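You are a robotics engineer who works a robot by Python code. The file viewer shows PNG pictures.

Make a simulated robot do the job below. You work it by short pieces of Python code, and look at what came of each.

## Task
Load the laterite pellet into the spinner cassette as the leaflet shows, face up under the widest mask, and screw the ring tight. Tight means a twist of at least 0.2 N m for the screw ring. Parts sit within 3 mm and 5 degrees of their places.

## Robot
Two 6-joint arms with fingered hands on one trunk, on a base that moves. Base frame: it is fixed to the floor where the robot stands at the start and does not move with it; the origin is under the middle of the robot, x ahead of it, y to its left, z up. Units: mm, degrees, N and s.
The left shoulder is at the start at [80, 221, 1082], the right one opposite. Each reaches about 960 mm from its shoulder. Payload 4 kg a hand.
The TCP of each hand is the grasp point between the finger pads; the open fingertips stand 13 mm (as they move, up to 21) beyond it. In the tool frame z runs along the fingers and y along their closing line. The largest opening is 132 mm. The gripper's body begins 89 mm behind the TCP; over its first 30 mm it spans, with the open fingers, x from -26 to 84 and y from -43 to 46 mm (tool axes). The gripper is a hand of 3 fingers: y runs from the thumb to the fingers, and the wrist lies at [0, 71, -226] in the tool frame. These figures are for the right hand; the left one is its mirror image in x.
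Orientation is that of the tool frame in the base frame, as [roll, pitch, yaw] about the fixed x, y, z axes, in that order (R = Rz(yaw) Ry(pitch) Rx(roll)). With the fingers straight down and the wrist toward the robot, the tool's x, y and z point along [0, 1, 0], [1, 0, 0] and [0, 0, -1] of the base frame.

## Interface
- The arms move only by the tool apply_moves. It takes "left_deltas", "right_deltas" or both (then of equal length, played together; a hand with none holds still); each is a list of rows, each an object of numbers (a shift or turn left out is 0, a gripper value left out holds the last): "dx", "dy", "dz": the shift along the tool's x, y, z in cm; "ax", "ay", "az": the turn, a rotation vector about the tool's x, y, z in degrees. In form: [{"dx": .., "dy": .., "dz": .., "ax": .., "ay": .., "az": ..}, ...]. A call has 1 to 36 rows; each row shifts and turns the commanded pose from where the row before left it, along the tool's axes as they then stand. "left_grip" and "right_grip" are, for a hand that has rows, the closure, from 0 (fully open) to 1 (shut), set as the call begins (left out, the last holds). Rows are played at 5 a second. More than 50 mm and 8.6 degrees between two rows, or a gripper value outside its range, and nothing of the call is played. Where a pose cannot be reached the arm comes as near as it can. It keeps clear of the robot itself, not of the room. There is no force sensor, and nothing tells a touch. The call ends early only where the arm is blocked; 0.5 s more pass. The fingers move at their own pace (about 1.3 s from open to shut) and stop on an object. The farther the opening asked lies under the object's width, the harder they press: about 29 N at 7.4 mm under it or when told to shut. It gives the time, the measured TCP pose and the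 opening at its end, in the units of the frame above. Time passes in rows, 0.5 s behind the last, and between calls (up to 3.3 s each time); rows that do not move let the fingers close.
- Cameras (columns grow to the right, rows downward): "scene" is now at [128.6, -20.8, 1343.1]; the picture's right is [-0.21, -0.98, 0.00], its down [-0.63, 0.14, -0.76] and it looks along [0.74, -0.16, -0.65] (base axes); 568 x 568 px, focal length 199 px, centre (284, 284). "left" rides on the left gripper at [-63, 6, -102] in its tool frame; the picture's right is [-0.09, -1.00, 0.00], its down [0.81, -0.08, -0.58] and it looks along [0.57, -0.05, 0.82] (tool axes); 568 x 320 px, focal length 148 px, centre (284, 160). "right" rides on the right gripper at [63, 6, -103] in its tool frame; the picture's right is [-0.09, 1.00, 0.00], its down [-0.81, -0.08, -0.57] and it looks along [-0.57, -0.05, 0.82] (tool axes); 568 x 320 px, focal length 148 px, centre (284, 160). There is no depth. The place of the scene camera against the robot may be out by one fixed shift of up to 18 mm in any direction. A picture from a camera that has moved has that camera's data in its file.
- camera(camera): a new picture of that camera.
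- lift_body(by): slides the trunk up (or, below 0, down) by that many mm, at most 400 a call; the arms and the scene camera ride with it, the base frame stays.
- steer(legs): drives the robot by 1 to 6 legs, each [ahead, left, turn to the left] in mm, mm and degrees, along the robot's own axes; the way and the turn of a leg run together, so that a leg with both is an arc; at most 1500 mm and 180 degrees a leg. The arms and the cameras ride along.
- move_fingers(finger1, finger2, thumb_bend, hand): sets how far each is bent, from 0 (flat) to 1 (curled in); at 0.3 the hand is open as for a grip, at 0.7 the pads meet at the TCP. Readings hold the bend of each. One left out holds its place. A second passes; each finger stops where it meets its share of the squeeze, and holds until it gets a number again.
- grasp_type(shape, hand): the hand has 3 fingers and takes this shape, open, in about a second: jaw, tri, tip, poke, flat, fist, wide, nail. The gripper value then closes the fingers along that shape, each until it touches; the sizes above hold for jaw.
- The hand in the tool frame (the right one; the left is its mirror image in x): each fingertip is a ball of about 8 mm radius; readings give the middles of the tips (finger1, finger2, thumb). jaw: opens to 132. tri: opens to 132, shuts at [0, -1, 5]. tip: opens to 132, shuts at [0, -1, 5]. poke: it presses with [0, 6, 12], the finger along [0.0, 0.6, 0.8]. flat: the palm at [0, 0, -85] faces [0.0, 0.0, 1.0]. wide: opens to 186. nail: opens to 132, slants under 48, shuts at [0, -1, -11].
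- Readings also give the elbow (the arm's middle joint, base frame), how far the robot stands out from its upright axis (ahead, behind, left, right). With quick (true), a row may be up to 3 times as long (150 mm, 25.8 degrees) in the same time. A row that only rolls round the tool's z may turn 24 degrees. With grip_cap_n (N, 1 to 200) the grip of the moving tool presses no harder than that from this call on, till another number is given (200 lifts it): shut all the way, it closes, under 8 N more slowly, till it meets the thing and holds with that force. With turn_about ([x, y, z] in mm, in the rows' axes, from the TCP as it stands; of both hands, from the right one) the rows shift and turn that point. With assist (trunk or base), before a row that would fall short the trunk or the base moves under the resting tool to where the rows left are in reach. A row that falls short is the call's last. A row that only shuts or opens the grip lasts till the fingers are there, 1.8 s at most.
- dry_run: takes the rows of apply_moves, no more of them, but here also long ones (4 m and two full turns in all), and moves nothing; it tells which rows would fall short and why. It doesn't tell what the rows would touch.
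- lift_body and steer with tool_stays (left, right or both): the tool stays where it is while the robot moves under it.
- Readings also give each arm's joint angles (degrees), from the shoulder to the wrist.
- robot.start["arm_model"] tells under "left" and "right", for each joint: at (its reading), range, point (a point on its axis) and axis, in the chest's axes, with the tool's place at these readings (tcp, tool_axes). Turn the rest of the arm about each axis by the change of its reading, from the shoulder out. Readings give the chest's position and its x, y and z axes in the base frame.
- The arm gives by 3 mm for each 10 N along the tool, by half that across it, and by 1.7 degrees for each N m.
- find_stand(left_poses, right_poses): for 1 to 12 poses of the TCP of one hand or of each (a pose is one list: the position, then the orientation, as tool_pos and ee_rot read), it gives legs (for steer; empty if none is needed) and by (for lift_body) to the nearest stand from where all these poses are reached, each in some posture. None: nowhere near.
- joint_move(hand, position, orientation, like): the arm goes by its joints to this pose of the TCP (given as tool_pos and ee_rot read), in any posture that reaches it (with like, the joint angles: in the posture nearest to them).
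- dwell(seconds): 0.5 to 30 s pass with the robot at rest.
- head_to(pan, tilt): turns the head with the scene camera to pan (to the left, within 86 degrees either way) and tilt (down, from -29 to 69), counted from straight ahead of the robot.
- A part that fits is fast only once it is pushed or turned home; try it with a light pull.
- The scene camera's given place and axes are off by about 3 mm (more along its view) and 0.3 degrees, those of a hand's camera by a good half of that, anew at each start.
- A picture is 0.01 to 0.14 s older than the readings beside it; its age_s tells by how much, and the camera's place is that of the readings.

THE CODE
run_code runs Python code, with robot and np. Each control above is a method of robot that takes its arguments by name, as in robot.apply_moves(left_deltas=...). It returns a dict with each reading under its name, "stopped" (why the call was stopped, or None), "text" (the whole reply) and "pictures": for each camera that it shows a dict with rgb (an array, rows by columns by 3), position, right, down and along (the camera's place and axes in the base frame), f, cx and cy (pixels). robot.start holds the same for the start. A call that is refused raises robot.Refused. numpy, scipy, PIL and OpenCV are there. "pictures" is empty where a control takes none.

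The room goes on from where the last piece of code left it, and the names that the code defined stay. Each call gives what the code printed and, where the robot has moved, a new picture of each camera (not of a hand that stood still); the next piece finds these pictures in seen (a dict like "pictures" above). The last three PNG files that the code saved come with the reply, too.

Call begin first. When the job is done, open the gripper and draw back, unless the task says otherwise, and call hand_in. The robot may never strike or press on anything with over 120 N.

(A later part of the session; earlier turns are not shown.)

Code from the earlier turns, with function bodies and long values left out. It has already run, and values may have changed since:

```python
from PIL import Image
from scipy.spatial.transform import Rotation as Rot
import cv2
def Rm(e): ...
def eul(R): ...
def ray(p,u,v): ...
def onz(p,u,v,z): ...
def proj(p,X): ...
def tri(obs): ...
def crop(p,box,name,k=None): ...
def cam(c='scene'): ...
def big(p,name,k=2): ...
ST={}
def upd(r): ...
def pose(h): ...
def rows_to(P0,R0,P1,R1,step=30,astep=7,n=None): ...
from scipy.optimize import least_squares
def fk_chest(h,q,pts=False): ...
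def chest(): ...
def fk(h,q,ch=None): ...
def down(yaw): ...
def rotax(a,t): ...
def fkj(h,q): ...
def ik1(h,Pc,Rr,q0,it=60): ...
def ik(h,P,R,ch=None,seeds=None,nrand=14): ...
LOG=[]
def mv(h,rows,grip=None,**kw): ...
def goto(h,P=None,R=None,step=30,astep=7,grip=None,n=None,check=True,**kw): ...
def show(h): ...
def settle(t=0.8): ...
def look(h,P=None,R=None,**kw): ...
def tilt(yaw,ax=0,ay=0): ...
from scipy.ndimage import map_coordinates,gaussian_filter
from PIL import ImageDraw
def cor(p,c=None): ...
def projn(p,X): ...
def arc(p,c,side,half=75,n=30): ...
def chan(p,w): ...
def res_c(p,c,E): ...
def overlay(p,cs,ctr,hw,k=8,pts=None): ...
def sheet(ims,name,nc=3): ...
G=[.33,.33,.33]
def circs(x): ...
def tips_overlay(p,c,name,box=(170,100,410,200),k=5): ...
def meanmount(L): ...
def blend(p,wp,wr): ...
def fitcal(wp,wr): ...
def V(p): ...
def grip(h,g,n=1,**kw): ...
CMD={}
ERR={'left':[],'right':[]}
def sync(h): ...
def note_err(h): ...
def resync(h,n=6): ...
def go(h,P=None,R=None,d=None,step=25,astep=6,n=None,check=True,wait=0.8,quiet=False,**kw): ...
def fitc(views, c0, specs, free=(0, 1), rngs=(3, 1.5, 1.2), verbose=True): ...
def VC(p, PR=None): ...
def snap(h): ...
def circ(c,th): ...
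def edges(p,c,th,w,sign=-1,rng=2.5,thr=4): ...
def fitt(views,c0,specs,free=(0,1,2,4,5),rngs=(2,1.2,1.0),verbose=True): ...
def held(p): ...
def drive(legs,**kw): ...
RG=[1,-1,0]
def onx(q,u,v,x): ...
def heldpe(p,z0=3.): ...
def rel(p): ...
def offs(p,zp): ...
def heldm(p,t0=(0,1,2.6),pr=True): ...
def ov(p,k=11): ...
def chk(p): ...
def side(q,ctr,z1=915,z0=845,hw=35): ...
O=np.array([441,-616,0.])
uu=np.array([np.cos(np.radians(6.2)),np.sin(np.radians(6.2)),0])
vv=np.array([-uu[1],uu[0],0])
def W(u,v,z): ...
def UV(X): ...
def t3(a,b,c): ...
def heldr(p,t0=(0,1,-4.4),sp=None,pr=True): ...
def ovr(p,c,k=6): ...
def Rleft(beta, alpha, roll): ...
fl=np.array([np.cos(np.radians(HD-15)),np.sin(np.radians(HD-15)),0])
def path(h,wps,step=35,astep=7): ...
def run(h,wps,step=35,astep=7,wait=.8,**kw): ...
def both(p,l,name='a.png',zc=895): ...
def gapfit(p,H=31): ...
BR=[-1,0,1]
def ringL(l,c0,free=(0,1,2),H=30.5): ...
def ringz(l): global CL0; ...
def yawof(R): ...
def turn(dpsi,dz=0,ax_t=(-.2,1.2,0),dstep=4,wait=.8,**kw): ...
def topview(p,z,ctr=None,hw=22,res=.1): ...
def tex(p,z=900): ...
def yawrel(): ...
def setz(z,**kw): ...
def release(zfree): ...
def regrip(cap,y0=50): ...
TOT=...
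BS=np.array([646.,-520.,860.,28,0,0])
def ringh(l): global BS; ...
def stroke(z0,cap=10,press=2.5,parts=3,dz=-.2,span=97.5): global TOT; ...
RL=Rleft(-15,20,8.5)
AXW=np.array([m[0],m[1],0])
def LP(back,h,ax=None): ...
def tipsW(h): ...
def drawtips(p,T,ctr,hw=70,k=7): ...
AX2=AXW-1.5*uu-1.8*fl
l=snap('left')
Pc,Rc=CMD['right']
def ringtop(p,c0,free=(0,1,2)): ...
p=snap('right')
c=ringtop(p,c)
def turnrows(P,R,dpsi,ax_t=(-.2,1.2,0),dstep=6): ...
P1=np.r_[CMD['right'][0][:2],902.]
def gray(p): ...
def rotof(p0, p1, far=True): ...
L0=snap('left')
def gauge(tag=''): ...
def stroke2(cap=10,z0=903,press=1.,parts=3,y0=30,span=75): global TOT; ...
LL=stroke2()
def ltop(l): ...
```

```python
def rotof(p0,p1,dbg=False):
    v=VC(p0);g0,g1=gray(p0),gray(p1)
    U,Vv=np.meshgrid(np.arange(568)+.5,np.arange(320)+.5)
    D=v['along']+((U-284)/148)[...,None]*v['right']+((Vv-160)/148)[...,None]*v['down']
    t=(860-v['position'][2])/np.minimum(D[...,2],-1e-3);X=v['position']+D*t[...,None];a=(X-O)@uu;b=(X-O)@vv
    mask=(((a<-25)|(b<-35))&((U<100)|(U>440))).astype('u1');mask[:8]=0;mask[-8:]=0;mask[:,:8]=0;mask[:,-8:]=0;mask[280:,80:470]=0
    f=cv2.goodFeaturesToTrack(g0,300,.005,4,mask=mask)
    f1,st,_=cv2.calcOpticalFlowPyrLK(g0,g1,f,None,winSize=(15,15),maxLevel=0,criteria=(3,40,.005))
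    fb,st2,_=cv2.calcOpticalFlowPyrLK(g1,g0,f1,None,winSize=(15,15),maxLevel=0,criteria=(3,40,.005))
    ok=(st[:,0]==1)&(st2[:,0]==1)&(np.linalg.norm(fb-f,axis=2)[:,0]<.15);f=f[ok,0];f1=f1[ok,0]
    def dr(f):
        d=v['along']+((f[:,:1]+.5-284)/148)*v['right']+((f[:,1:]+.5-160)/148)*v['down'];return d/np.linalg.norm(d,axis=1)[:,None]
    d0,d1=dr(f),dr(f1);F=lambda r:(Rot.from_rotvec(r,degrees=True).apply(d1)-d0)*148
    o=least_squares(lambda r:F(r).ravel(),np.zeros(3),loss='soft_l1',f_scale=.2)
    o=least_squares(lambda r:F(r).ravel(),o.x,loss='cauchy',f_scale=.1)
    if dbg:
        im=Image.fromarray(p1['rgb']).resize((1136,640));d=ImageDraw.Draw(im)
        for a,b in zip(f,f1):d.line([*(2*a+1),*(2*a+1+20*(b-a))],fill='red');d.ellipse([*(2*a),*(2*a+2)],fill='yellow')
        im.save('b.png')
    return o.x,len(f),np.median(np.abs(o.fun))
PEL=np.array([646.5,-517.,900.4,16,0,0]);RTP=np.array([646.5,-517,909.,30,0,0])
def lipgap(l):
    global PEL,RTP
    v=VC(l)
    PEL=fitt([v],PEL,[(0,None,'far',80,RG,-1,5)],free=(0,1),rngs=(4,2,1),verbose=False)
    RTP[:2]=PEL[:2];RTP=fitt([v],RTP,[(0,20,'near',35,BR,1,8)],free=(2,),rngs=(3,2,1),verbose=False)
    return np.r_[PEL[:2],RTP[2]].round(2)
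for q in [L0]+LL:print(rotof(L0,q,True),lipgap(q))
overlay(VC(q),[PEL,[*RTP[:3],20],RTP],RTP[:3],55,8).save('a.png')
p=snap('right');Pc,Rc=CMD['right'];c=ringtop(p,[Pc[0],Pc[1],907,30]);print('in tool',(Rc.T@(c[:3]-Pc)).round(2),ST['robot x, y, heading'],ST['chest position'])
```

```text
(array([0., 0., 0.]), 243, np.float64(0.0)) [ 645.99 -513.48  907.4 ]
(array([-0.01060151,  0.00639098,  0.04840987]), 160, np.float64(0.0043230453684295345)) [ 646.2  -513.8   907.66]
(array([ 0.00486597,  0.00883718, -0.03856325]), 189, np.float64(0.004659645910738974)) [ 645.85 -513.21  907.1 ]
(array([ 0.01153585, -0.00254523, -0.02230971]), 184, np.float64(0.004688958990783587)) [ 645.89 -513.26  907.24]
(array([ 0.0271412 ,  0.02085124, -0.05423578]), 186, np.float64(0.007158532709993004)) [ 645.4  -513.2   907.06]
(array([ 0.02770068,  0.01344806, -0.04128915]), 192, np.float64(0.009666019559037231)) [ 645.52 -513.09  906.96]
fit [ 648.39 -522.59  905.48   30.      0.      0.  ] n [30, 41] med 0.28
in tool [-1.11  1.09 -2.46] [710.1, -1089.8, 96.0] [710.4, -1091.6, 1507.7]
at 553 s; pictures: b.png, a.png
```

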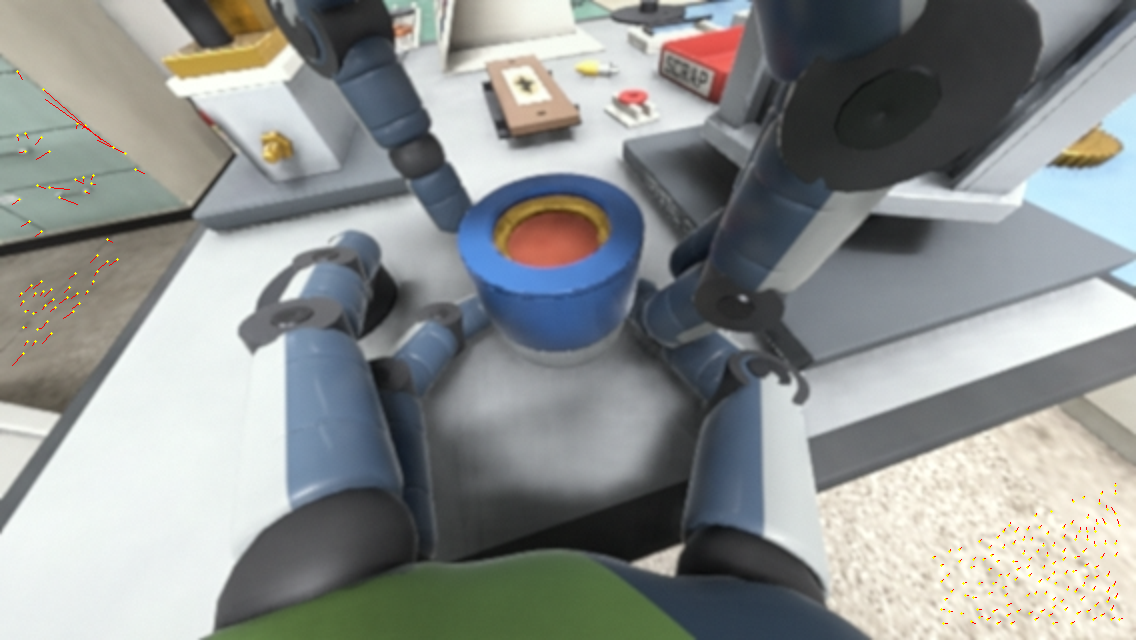

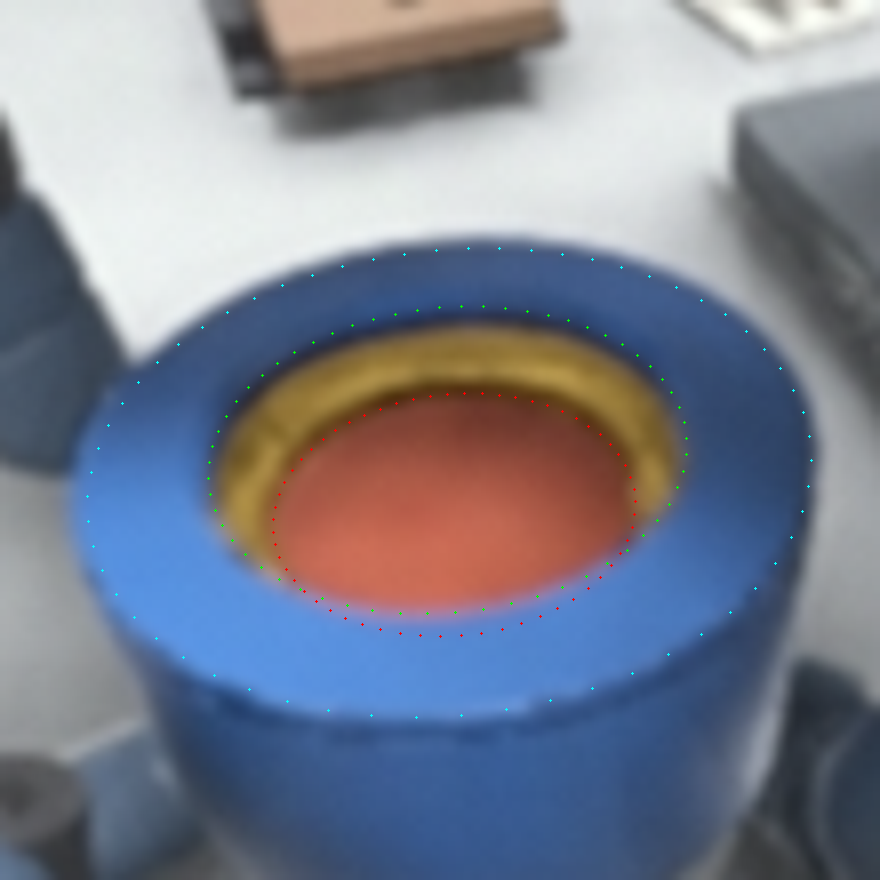

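```python
def gauge(tag=''):
    l=snap('left');r_,n,e=rotof(L0,l);l['tw']=r_
    print(tag,'twist',r_.round(2),'n',n,'lip',lipgap(l),'Ltips',ST['left_fingertips'][1:],'Rgap',ST['right_finger_gap'],'Rerr',ERR['right'][-1].round(1));return l
import io,contextlib
def qturn(*a,**k):
    with contextlib.redirect_stdout(io.StringIO()): turn(*a,**k)
def stroke2(cap=10,z0=901,press=.5,parts=3,y0=30,span=75,lim=.25):
    global TOT
    setz(z0,wait=0);qturn(y0-yawrel(),dstep=8,wait=0);grip('right',1,1,grip_cap_n=cap);grip('right',1,4);setz(z0-press);out=[gauge('gripped')]
    for i in range(parts):
        qturn(-span/parts,0);TOT+=span/parts;out.append(gauge('tot %d'%TOT))
        if abs(out[-1]['tw'][2])>lim: return out,True
    return out,False
for k in range(4):
    LL,hit=stroke2(z0=901.5-.3*k)
    if hit:break
    grip('right',.43,3)
sheet([ltop(q) for q in LL],'a.png',2)
```

```text
gripped twist [ 0.06 -0.01 -0.07] n 161 lip [ 646.04 -513.54  907.35] Ltips [[12.1, 34.2, 6.7], [0.6, -31.9, 5.1]] Rgap 52.4 Rerr [-1.1  3.5  3.1  0.1 -0.  -0. ]
tot 476 twist [ 0.03  0.01 -0.03] n 188 lip [ 645.56 -512.82  906.85] Ltips [[12.1, 34.2, 6.7], [0.6, -31.9, 5.1]] Rgap 52.4 Rerr [-1.8  2.9  1.6 -0.1  0.2  0.3]
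tot 501 twist [ 0.03  0.02 -0.04] n 181 lip [ 645.58 -512.96  906.67] Ltips [[12.1, 34.2, 6.7], [0.6, -31.9, 5.1]] Rgap 52.4 Rerr [-1.8  2.6  1.6 -0.2 -0.1  0. ]
tot 526 twist [ 0.05 -0.01 -0.03] n 183 lip [ 645.4  -512.78  906.79] Ltips [[12.1, 34.2, 6.7], [0.6, -31.9, 5.1]] Rgap 52.8 Rerr [-2.5  4.7  3.  -0.3 -0.2  0.2]
gripped twist [ 0.05  0.01 -0.  ] n 155 lip [ 645.71 -513.15  907.01] Ltips [[12.1, 34.2, 6.7], [0.6, -31.9, 5.1]] Rgap 51.9 Rerr [-0.9  3.9  1.2 -0.1  0.1  0.1]
tot 551 twist [ 0.06  0.01 -0.11] n 185 lip [ 645.5  -512.69  906.47] Ltips [[12.1, 34.2, 6.7], [0.6, -31.9, 5.1]] Rgap 51.7 Rerr [-2.1  3.9  1.5 -0.3  0.1  0.3]
tot 576 twist [ 0.05  0.02 -0.09] n 180 lip [ 645.49 -513.12  906.61] Ltips [[12.1, 34.2, 6.7], [0.6, -31.9, 5.1]] Rgap 51.7 Rerr [-2.3  3.6  1.4 -0.  -0.   0.3]
tot 601 twist [ 0.03  0.03 -0.05] n 179 lip [ 645.33 -513.14  906.62] Ltips [[12.1, 34.2, 6.7], [0.6, -31.9, 5.1]] Rgap 51.7 Rerr [-2.9  4.1  2.7 -0.2  0.   0.3]
gripped twist [ 0.04  0.01 -0.02] n 163 lip [ 645.6  -513.1   906.45] Ltips [[12.1, 34.2, 6.7], [0.6, -31.9, 5.1]] Rgap 52.3 Rerr [-2.4  4.6  1.6 -0.1 -0.1  0.2]
tot 626 twist [ 0.04  0.03 -0.07] n 182 lip [ 645.32 -512.71  905.99] Ltips [[12.1, 34.2, 6.7], [0.6, -31.9, 5.1]] Rgap 52.4 Rerr [-2.8  4.   1.6 -0.3  0.   0.2]
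tot 651 twist [ 0.06  0.01 -0.14] n 185 lip [ 645.58 -513.    905.99] Ltips [[12.1, 34.2, 6.7], [0.6, -31.9, 5.1]] Rgap 52.3 Rerr [-2.4  3.9  1.8 -0.3 -0.1  0.2]
tot 676 twist [ 0.04  0.03 -0.07] n 181 lip [ 645.25 -512.99  906.01] Ltips [[12.1, 34.2, 6.7], [0.6, -31.9, 5.1]] Rgap 52.3 Rerr [-3.7  2.9  2.4  0.  -0.1  0.5]
gripped twist [ 0.04  0.02 -0.01] n 158 lip [ 645.44 -513.11  906.05] Ltips [[12.1, 34.2, 6.7], [0.6, -31.9, 5.1]] Rgap 52.4 Rerr [-2.7  3.9  2.4 -0.4  0.2 -0. ]
tot 701 twist [ 0.04  0.03 -0.1 ] n 185 lip [ 645.43 -512.82  905.61] Ltips [[12.1, 34.2, 6.7], [0.6, -31.9, 5.1]] Rgap 52.8 Rerr [-1.8  4.2  1.  -0.2  0.2  0.4]
tot 726 twist [ 0.03 -0.   -0.1 ] n 179 lip [ 645.31 -512.88  905.54] Ltips [[12.1, 34.2, 6.7], [0.6, -31.9, 5.1]] Rgap 52.8 Rerr [-1.9  3.9  1.4 -0.4 -0.   0.1]
tot 751 twist [ 0.02 -0.03 -0.02] n 182 lip [ 644.96 -512.54  905.66] Ltips [[12.1, 34.2, 6.7], [0.2, -31.4, 5.0]] Rgap 52.8 Rerr [-3.3  4.7  2.3 -0.1  0.2  0.5]
at 619 s; pictures: scene, a.png
```

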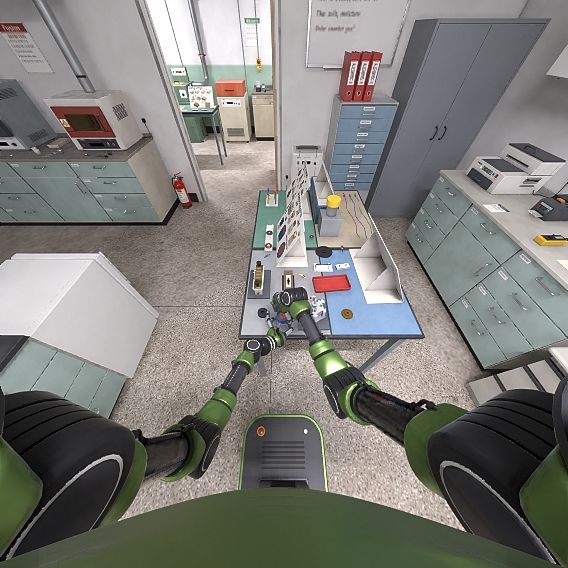

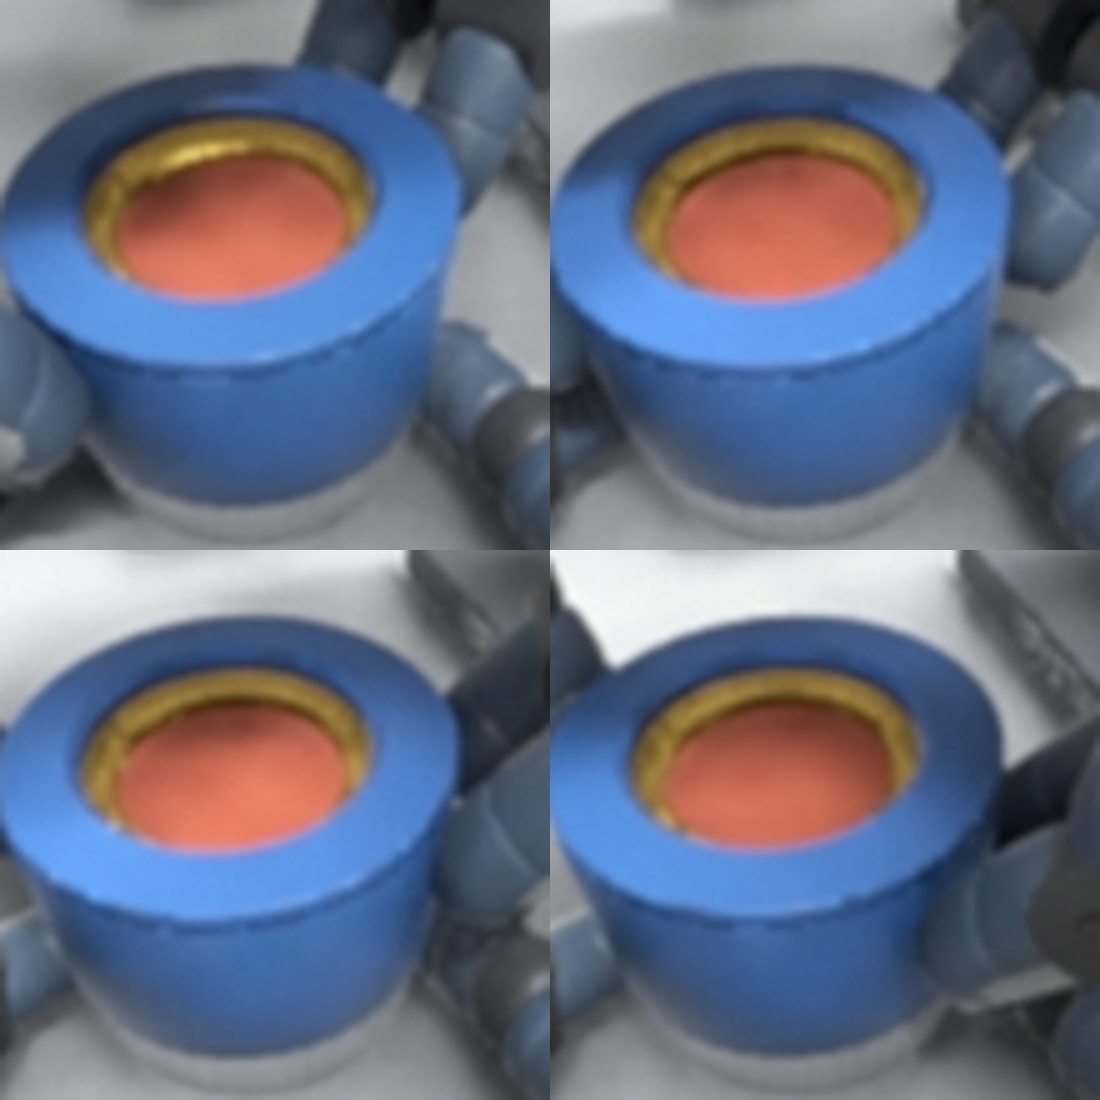

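```python
for k in range(4):
    LL,hit=stroke2(z0=900.3-.3*k,lim=.22)
    if hit:break
    grip('right',.43,3)
sheet([ltop(q) for q in LL],'a.png',2);print(hit,yawrel())
```

```text
gripped twist [ 0.03  0.03 -0.01] n 128 lip [ 645.39 -513.03  905.81] Ltips [[12.1, 34.2, 6.7], [0.2, -31.4, 5.0]] Rgap 52.6 Rerr [-2.5  3.8  2.1 -0.4  0.1  0.3]
tot 776 twist [ 0.03  0.03 -0.12] n 185 lip [ 645.31 -512.75  905.25] Ltips [[12.1, 34.2, 6.7], [-0.1, -32.7, 5.1]] Rgap 52.0 Rerr [-1.4  3.8  1.7 -0.4 -0.1  0.3]
tot 801 twist [ 0.02  0.04 -0.08] n 177 lip [ 645.25 -513.1   905.48] Ltips [[12.1, 34.2, 6.7], [0.3, -31.1, 4.4]] Rgap 51.9 Rerr [-1.6  3.8  1.7 -0.4 -0.2  0.5]
tot 826 twist [ 0.01 -0.05 -0.06] n 134 lip [ 644.82 -512.68  905.54] Ltips [[12.1, 34.2, 6.7], [0.3, -31.1, 4.4]] Rgap 52.3 Rerr [-1.3  3.3  2.1 -0.1 -0.   0.2]
gripped twist [ 0.04  0.03 -0.01] n 156 lip [ 645.33 -513.13  905.47] Ltips [[12.1, 34.2, 6.7], [0.3, -31.1, 4.4]] Rgap 52.2 Rerr [-3.   4.   2.4 -0.3 -0.3  0.3]
tot 851 twist [ 0.03  0.04 -0.05] n 177 lip [ 645.02 -512.71  904.97] Ltips [[12.1, 34.2, 6.7], [0.3, -31.1, 4.4]] Rgap 52.3 Rerr [-3.3  3.9  2.2 -0.6 -0.2  0.1]
tot 876 twist [ 0.02  0.02 -0.  ] n 185 lip [ 645.18 -512.66  905.09] Ltips [[12.1, 34.2, 6.7], [0.3, -31.1, 4.4]] Rgap 52.7 Rerr [-2.2  5.4  2.8 -0.5 -0.2  0.4]
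tot 901 twist [ 0.04 -0.02 -0.  ] n 180 lip [ 644.95 -512.45  905.24] Ltips [[12.1, 34.2, 6.7], [0.3, -31.1, 4.4]] Rgap 52.4 Rerr [-2.4  5.1  2.3 -0.2  0.2  0.1]
gripped twist [0.06 0.02 0.  ] n 156 lip [ 645.34 -513.06  905.32] Ltips [[12.1, 34.2, 6.7], [0.3, -31.1, 4.4]] Rgap 52.7 Rerr [-2.4  4.1  1.6 -0.3 -0.1  0.2]
tot 926 twist [ 0.05  0.04 -0.07] n 167 lip [ 645.05 -512.5   904.68] Ltips [[12.1, 34.2, 6.7], [0.3, -31.1, 4.4]] Rgap 52.3 Rerr [-2.9  3.3  2.2 -0.2 -0.1  0.3]
tot 951 twist [ 0.04  0.01 -0.01] n 196 lip [ 645.11 -512.24  904.71] Ltips [[12.1, 34.2, 6.7], [0.3, -31.1, 4.4]] Rgap 52.3 Rerr [-2.2  4.2  2.5 -0.5 -0.2  0.5]
tot 976 twist [ 0.05  0.01 -0.05] n 181 lip [ 644.83 -512.4   904.68] Ltips [[12.1, 34.2, 6.7], [0.3, -31.1, 4.4]] Rgap 52.6 Rerr [-2.1  3.8  2.5  0.1  0.1  0.4]
gripped twist [ 0.05  0.03 -0.03] n 129 lip [ 645.39 -512.81  904.92] Ltips [[12.1, 34.2, 6.7], [0.3, -31.1, 4.4]] Rgap 52.9 Rerr [-2.3  4.5  2.9 -0.2 -0.2  0.4]
tot 1001 twist [0.06 0.03 0.  ] n 179 lip [ 645.12 -511.98  904.37] Ltips [[12.1, 34.2, 6.7], [0.3, -31.1, 4.4]] Rgap 52.9 Rerr [-2.8  3.8  1.9 -0.5 -0.1  0.4]
tot 1026 twist [ 0.06 -0.   -0.02] n 197 lip [ 644.98 -512.13  904.58] Ltips [[12.1, 34.2, 6.7], [0.3, -31.1, 4.4]] Rgap 52.5 Rerr [-3.2  4.7  2.4 -0.5  0.1  0.4]
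tot 1051 twist [ 0.04 -0.02  0.  ] n 185 lip [ 644.9  -512.03  904.64] Ltips [[12.1, 34.2, 6.7], [0.3, -31.1, 4.4]] Rgap 52.5 Rerr [-3.2  4.5  2.4 -0.6  0.1  0.6]
False -44.99999999999997
at 685 s; pictures: scene, a.png
```

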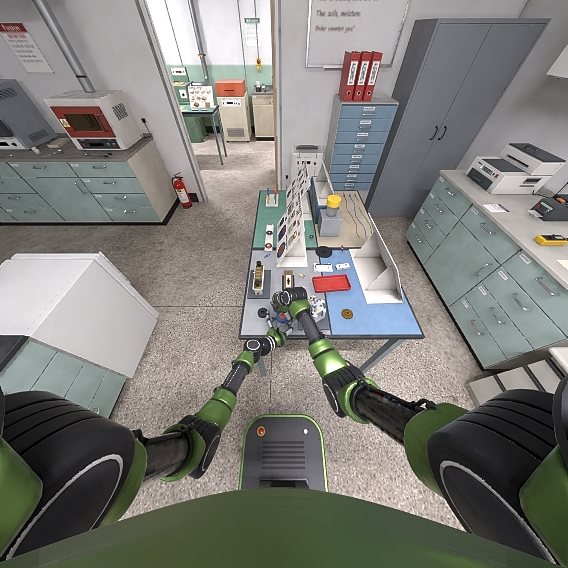

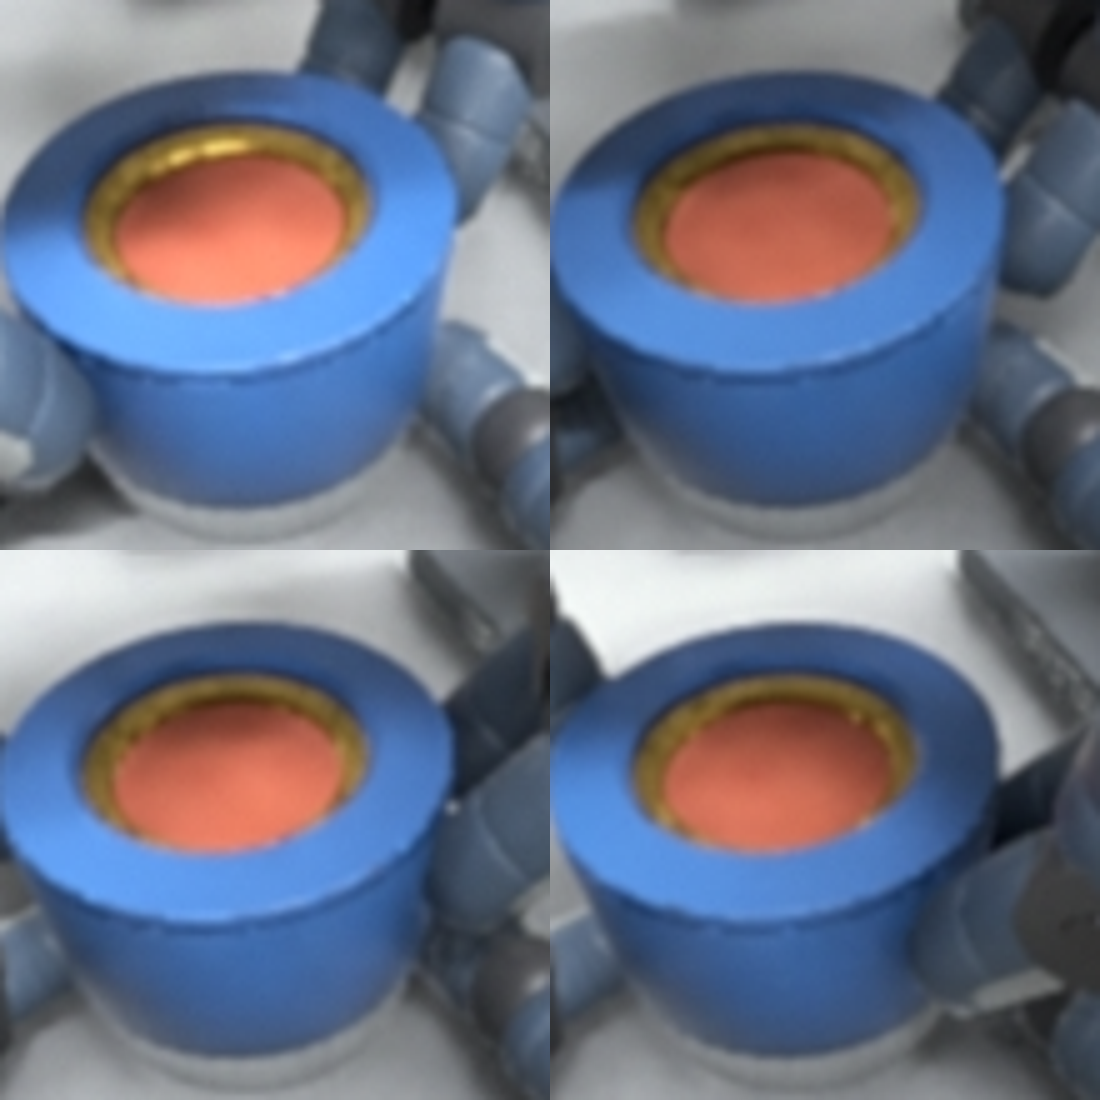

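```python
HIST=[]
for k in range(2):
    LL,hit=stroke2(z0=899.2-.3*k,lim=.22);HIST+=LL
    if hit:break
    grip('right',.43,3)
def ltex(l):
    t=topview(l,900.4,ctr=PEL,hw=18,res=.12).astype(float);g=t[...,0];m=((t[...,0]-t[...,1]>55)&(t[...,1]-t[...,2]<35)).astype(float);m=cv2.erode(m,np.ones((15,15)))
    a=gaussian_filter(g*m,6)/(gaussian_filter(m,6)+1e-6);b=gaussian_filter(g*m,25)/(gaussian_filter(m,25)+1e-6)
    return Image.fromarray(np.clip(((a/(b+1e-6)-1)*3500*m+128),0,255).astype('u1')).convert('RGB')
Ls=[q for q in LOG if q['h']=='left' and 'tw' in q]
sheet([ltex(q) for q in Ls[2::4]],'b.png',5)
sheet([ltop(q) for q in LL],'a.png',2);print(hit,yawrel())
```

```text
gripped twist [ 0.06  0.04 -0.03] n 157 lip [ 645.2  -512.54  904.5 ] Ltips [[12.1, 34.2, 6.7], [0.3, -31.1, 4.4]] Rgap 52.2 Rerr [-2.   4.2  2.3 -0.3 -0.1  0.5]
tot 1076 twist [ 0.06  0.05 -0.11] n 175 lip [ 644.98 -512.14  903.88] Ltips [[12.1, 34.2, 6.7], [0.3, -31.1, 4.4]] Rgap 51.9 Rerr [-4.1  4.3  2.2 -0.5 -0.   0.4]
tot 1101 twist [ 0.06  0.05 -0.08] n 174 lip [ 645.06 -512.26  903.99] Ltips [[12.1, 34.2, 6.7], [0.3, -31.1, 4.4]] Rgap 52.0 Rerr [-3.6  4.1  1.  -0.6  0.   0.1]
tot 1126 twist [ 0.03  0.04 -0.47] n 178 lip [ 644.89 -512.09  904.01] Ltips [[12.0, 34.1, 8.7], [0.3, -31.1, 4.4]] Rgap 52.0 Rerr [-3.1  3.4  2.  -0.4  0.2  0.9]
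True -45.0
at 700 s; pictures: scene, right, b.png, a.png
```

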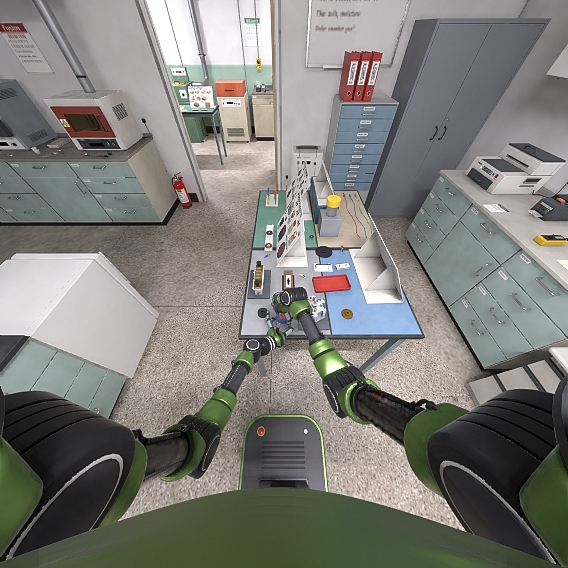

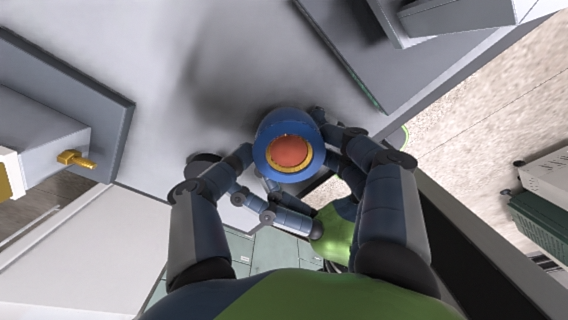

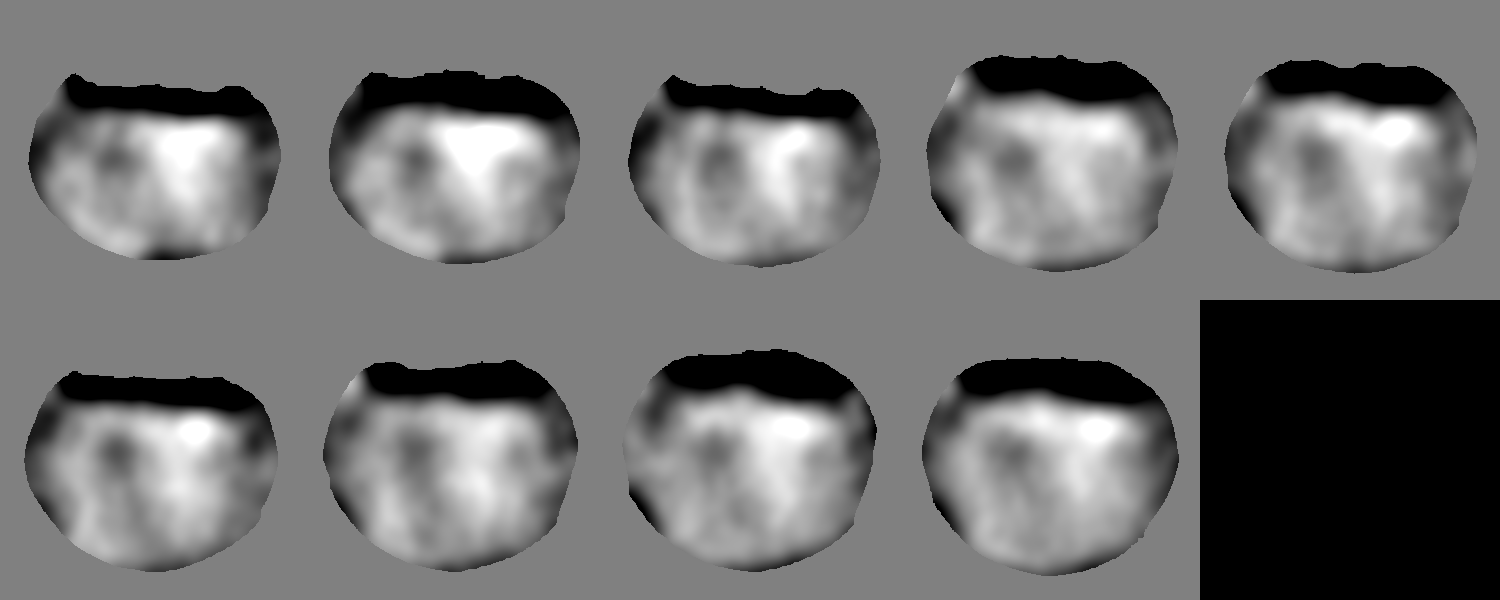

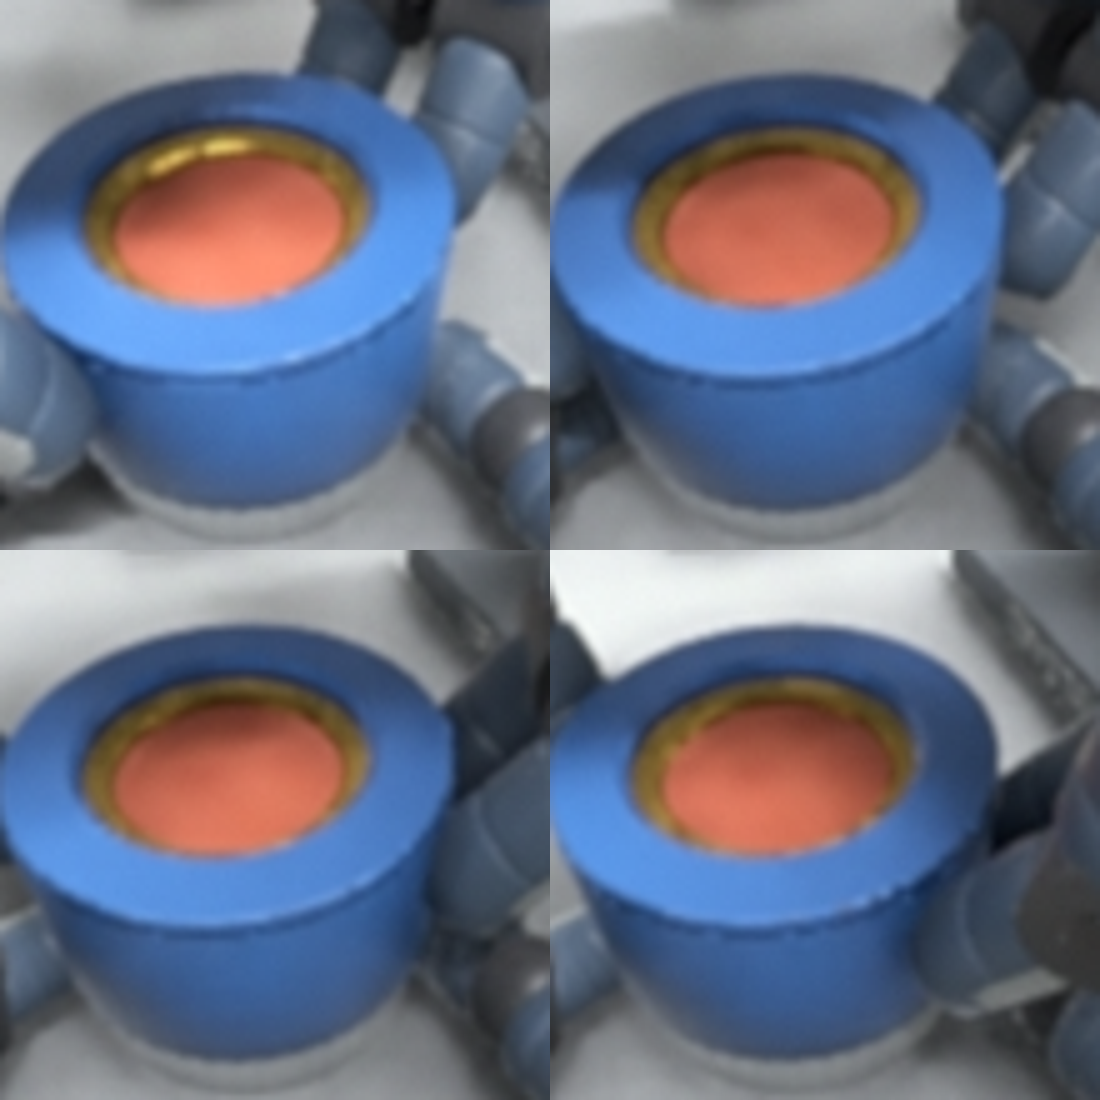

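```python
grip('right',.43,3);settle(.5);g0=gauge('released')
setz(900,wait=0);qturn(15-yawrel(),dstep=8,wait=0);grip('right',1,1,grip_cap_n=14);grip('right',1,5);settle(.5);g1=gauge('gripped')
TT=[g1]
for i in range(10):
    qturn(-2.5,0,wait=1.0);g=gauge('step %.1f'%(2.5*(i+1)));TT.append(g)
    if g['tw'][2]<-.72:break
sheet([ltex(q) for q in TT],'b.png',5)
```

```text
released twist [ 0.04  0.03 -0.1 ] n 182 lip [ 645.04 -512.22  903.86] Ltips [[12.0, 34.1, 8.7], [0.3, -31.1, 4.4]] Rgap 74.3 Rerr [-3.1  3.4  2.  -0.4  0.2  0.9]
gripped twist [ 0.04  0.03 -0.06] n 168 lip [ 645.2  -512.38  904.04] Ltips [[12.0, 34.1, 8.7], [0.3, -31.1, 4.4]] Rgap 52.5 Rerr [-3.1  3.4  2.  -0.4  0.2  0.9]
step 2.5 twist [ 0.06  0.03 -0.24] n 169 lip [ 645.09 -512.3   903.98] Ltips [[12.0, 34.1, 8.7], [0.3, -31.1, 4.4]] Rgap 52.5 Rerr [-3.8  3.7  3.4 -0.6 -0.2  0.7]
step 5.0 twist [ 0.03  0.05 -0.42] n 169 lip [ 644.83 -512.09  903.87] Ltips [[12.0, 34.1, 8.7], [0.3, -31.1, 4.4]] Rgap 52.5 Rerr [-3.8  3.6  3.4 -0.6 -0.3  1. ]
step 7.5 twist [ 0.01  0.04 -0.52] n 183 lip [ 644.83 -512.02  903.86] Ltips [[12.2, 35.0, 8.7], [0.3, -31.1, 4.4]] Rgap 52.0 Rerr [-3.3  3.6  3.5 -0.8  0.1  0.9]
step 10.0 twist [-0.01  0.04 -0.53] n 181 lip [ 644.71 -512.29  903.82] Ltips [[12.2, 35.0, 8.7], [0.3, -31.1, 4.4]] Rgap 52.0 Rerr [-3.3  3.3  3.5 -0.8 -0.1  1. ]
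step 12.5 twist [ 0.01  0.04 -0.57] n 185 lip [ 644.46 -512.54  903.78] Ltips [[12.2, 35.0, 8.7], [0.3, -31.1, 4.4]] Rgap 52.0 Rerr [-3.4  3.1  3.5 -0.8  0.1  1.1]
step 15.0 twist [ 0.01  0.04 -0.58] n 187 lip [ 644.49 -512.52  903.73] Ltips [[12.2, 35.0, 8.7], [0.3, -31.1, 4.4]] Rgap 51.9 Rerr [-3.5  4.6  3.3 -0.5 -0.1  0.9]
step 17.5 twist [ 0.05  0.02 -0.17] n 181 lip [ 644.71 -512.96  903.65] Ltips [[12.2, 35.0, 8.7], [0.3, -31.1, 4.4]] Rgap 51.9 Rerr [-3.5  4.5  3.2 -0.5 -0.1  0.5]
step 20.0 twist [ 0.04  0.02 -0.16] n 186 lip [ 644.77 -512.9   903.59] Ltips [[12.2, 35.0, 8.7], [0.3, -31.1, 4.4]] Rgap 51.9 Rerr [-3.4  4.6  3.2 -0.6 -0.   0.6]
step 22.5 twist [ 0.05  0.02 -0.16] n 179 lip [ 644.75 -512.94  903.62] Ltips [[12.2, 35.0, 8.7], [0.3, -31.1, 4.4]] Rgap 51.9 Rerr [-3.4  4.6  3.2 -0.6  0.   0.8]
step 25.0 twist [ 0.04  0.02 -0.1 ] n 180 lip [ 644.74 -513.    903.8 ] Ltips [[12.2, 35.0, 8.7], [0.3, -31.1, 4.4]] Rgap 51.9 Rerr [-3.3  4.8  3.2 -0.2 -0.1  0.4]
at 724 s; pictures: scene, right, b.png
```

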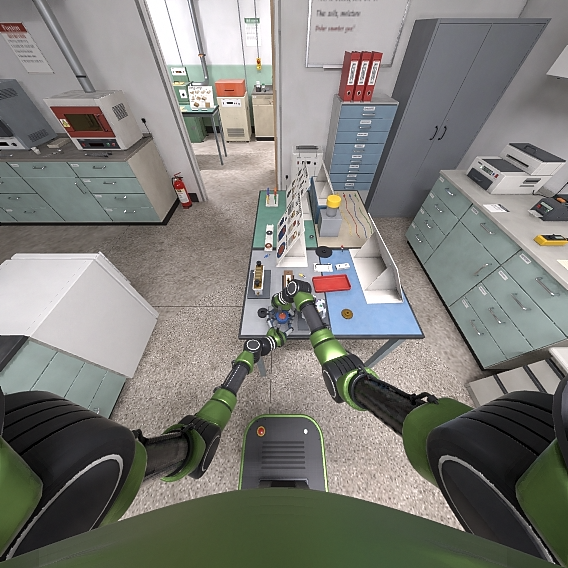

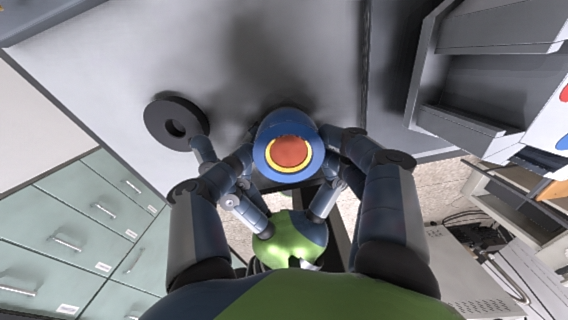

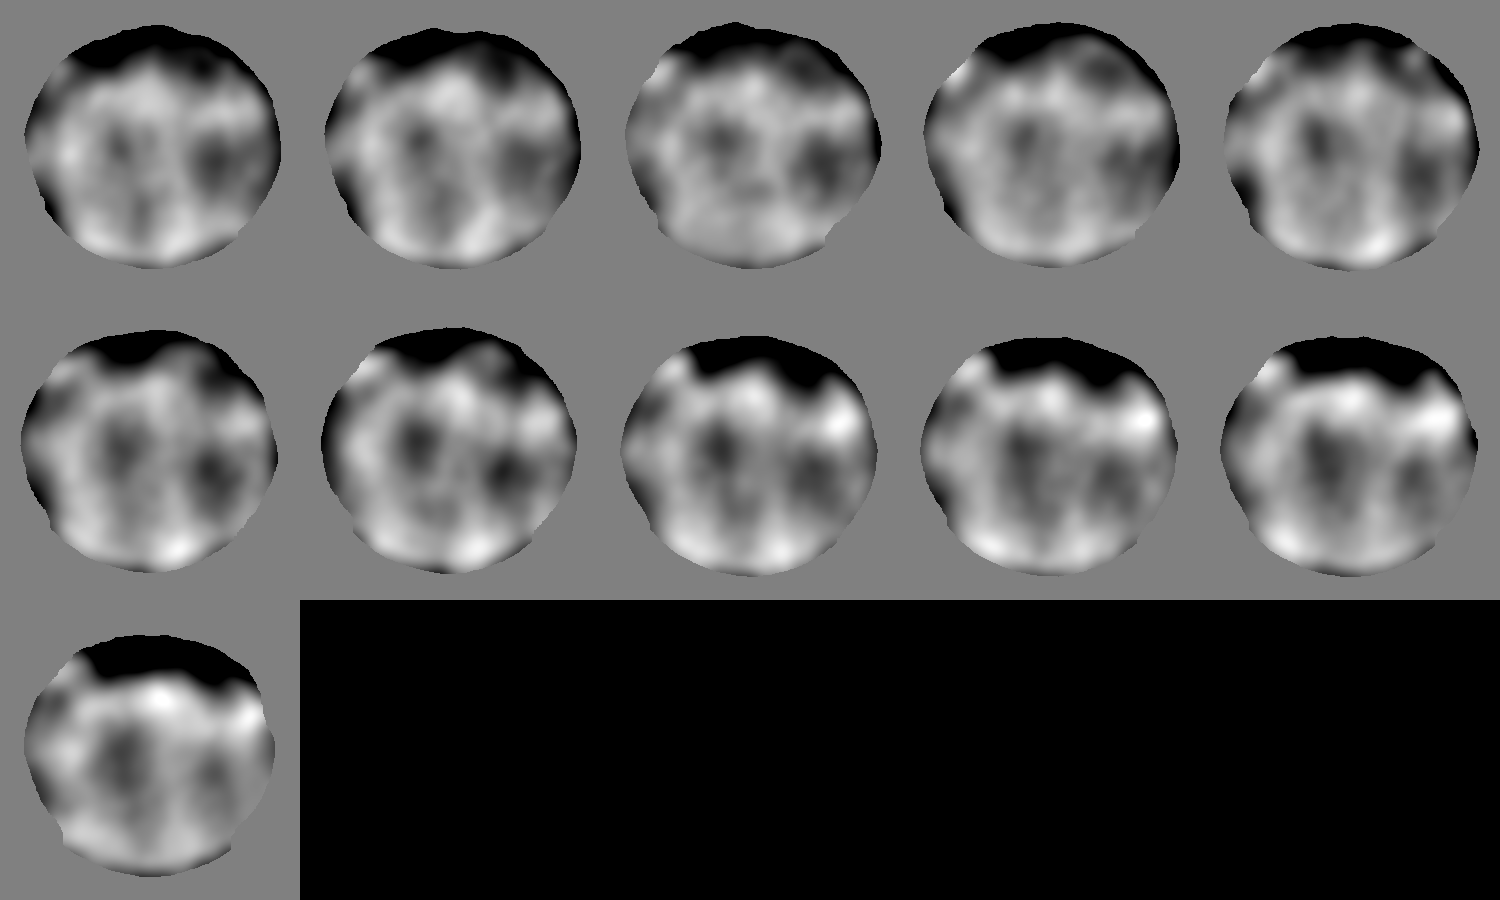

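```python
def ptex(p,ctr,z,hw=18):
    t=topview(p,z,ctr=ctr,hw=hw,res=.09).astype(float);g=t[...,0];m=((t[...,0]-t[...,1]>45)&(t[...,1]-t[...,2]<30)).astype(float);m=cv2.erode(m,np.ones((21,21)))
    a=gaussian_filter(g*m,7)/(gaussian_filter(m,7)+1e-6);b=gaussian_filter(g*m,22)/(gaussian_filter(m,22)+1e-6)
    return np.clip(((a/(b+1e-6)-1)*5000*m+128),0,255).astype('u1')
def rtex(p):
    P,R=p['cmd'];c=fitt([VC(p)],[*(P+R@[-.2,1.2,0])[:2],897.5,16],[(0,None,'far',85,RG,-1,5)],free=(0,1),rngs=(4,2,1),verbose=False)
    return Image.fromarray(ptex(p,c,897.5)).convert('RGB')
ra=snap('right');la=gauge('now');ims=[rtex(ra)];lm=[Image.fromarray(ptex(la,PEL,900.4)).convert('RGB')]
for i in range(2):
    qturn(-10,0,wait=1.0);rb=snap('right');lb=gauge('more');ims.append(rtex(rb));lm.append(Image.fromarray(ptex(lb,PEL,900.4)).convert('RGB'))
sheet(ims+lm,'b.png',3);print(ST['left_bend'],ST['left_fingertips'],yawrel())
sheet([overlay(VC(q),[],AXW+[0,0,885],75,5) for q in (TT[0],TT[6],TT[7],lb)],'a.png',2)
```

```text
now twist [ 0.05  0.02 -0.1 ] n 187 lip [ 644.72 -512.89  903.67] Ltips [[12.2, 35.0, 8.7], [0.3, -31.1, 4.4]] Rgap 51.9 Rerr [-3.3  4.8  3.2 -0.2 -0.1  0.4]
more twist [ 0.05  0.01 -0.06] n 189 lip [ 644.75 -512.85  903.78] Ltips [[12.2, 35.0, 8.7], [0.3, -31.1, 4.4]] Rgap 51.9 Rerr [-2.3  5.1  1.9 -0.4 -0.   0.5]
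more twist [ 0.13 -0.02 -0.24] n 183 lip [ 643.94 -514.84  903.97] Ltips [[12.2, 35.0, 8.7], [0.3, -31.1, 4.4]] Rgap 52.0 Rerr [-2.9  4.7  1.7 -0.8  0.   0.4]
[0.25, 0.53, 0.58] [[-12.2, 78.6, 3.3], [12.2, 35.0, 8.7], [0.3, -31.1, 4.4]] -30.0
at 728 s; pictures: scene, right, b.png, a.png
```

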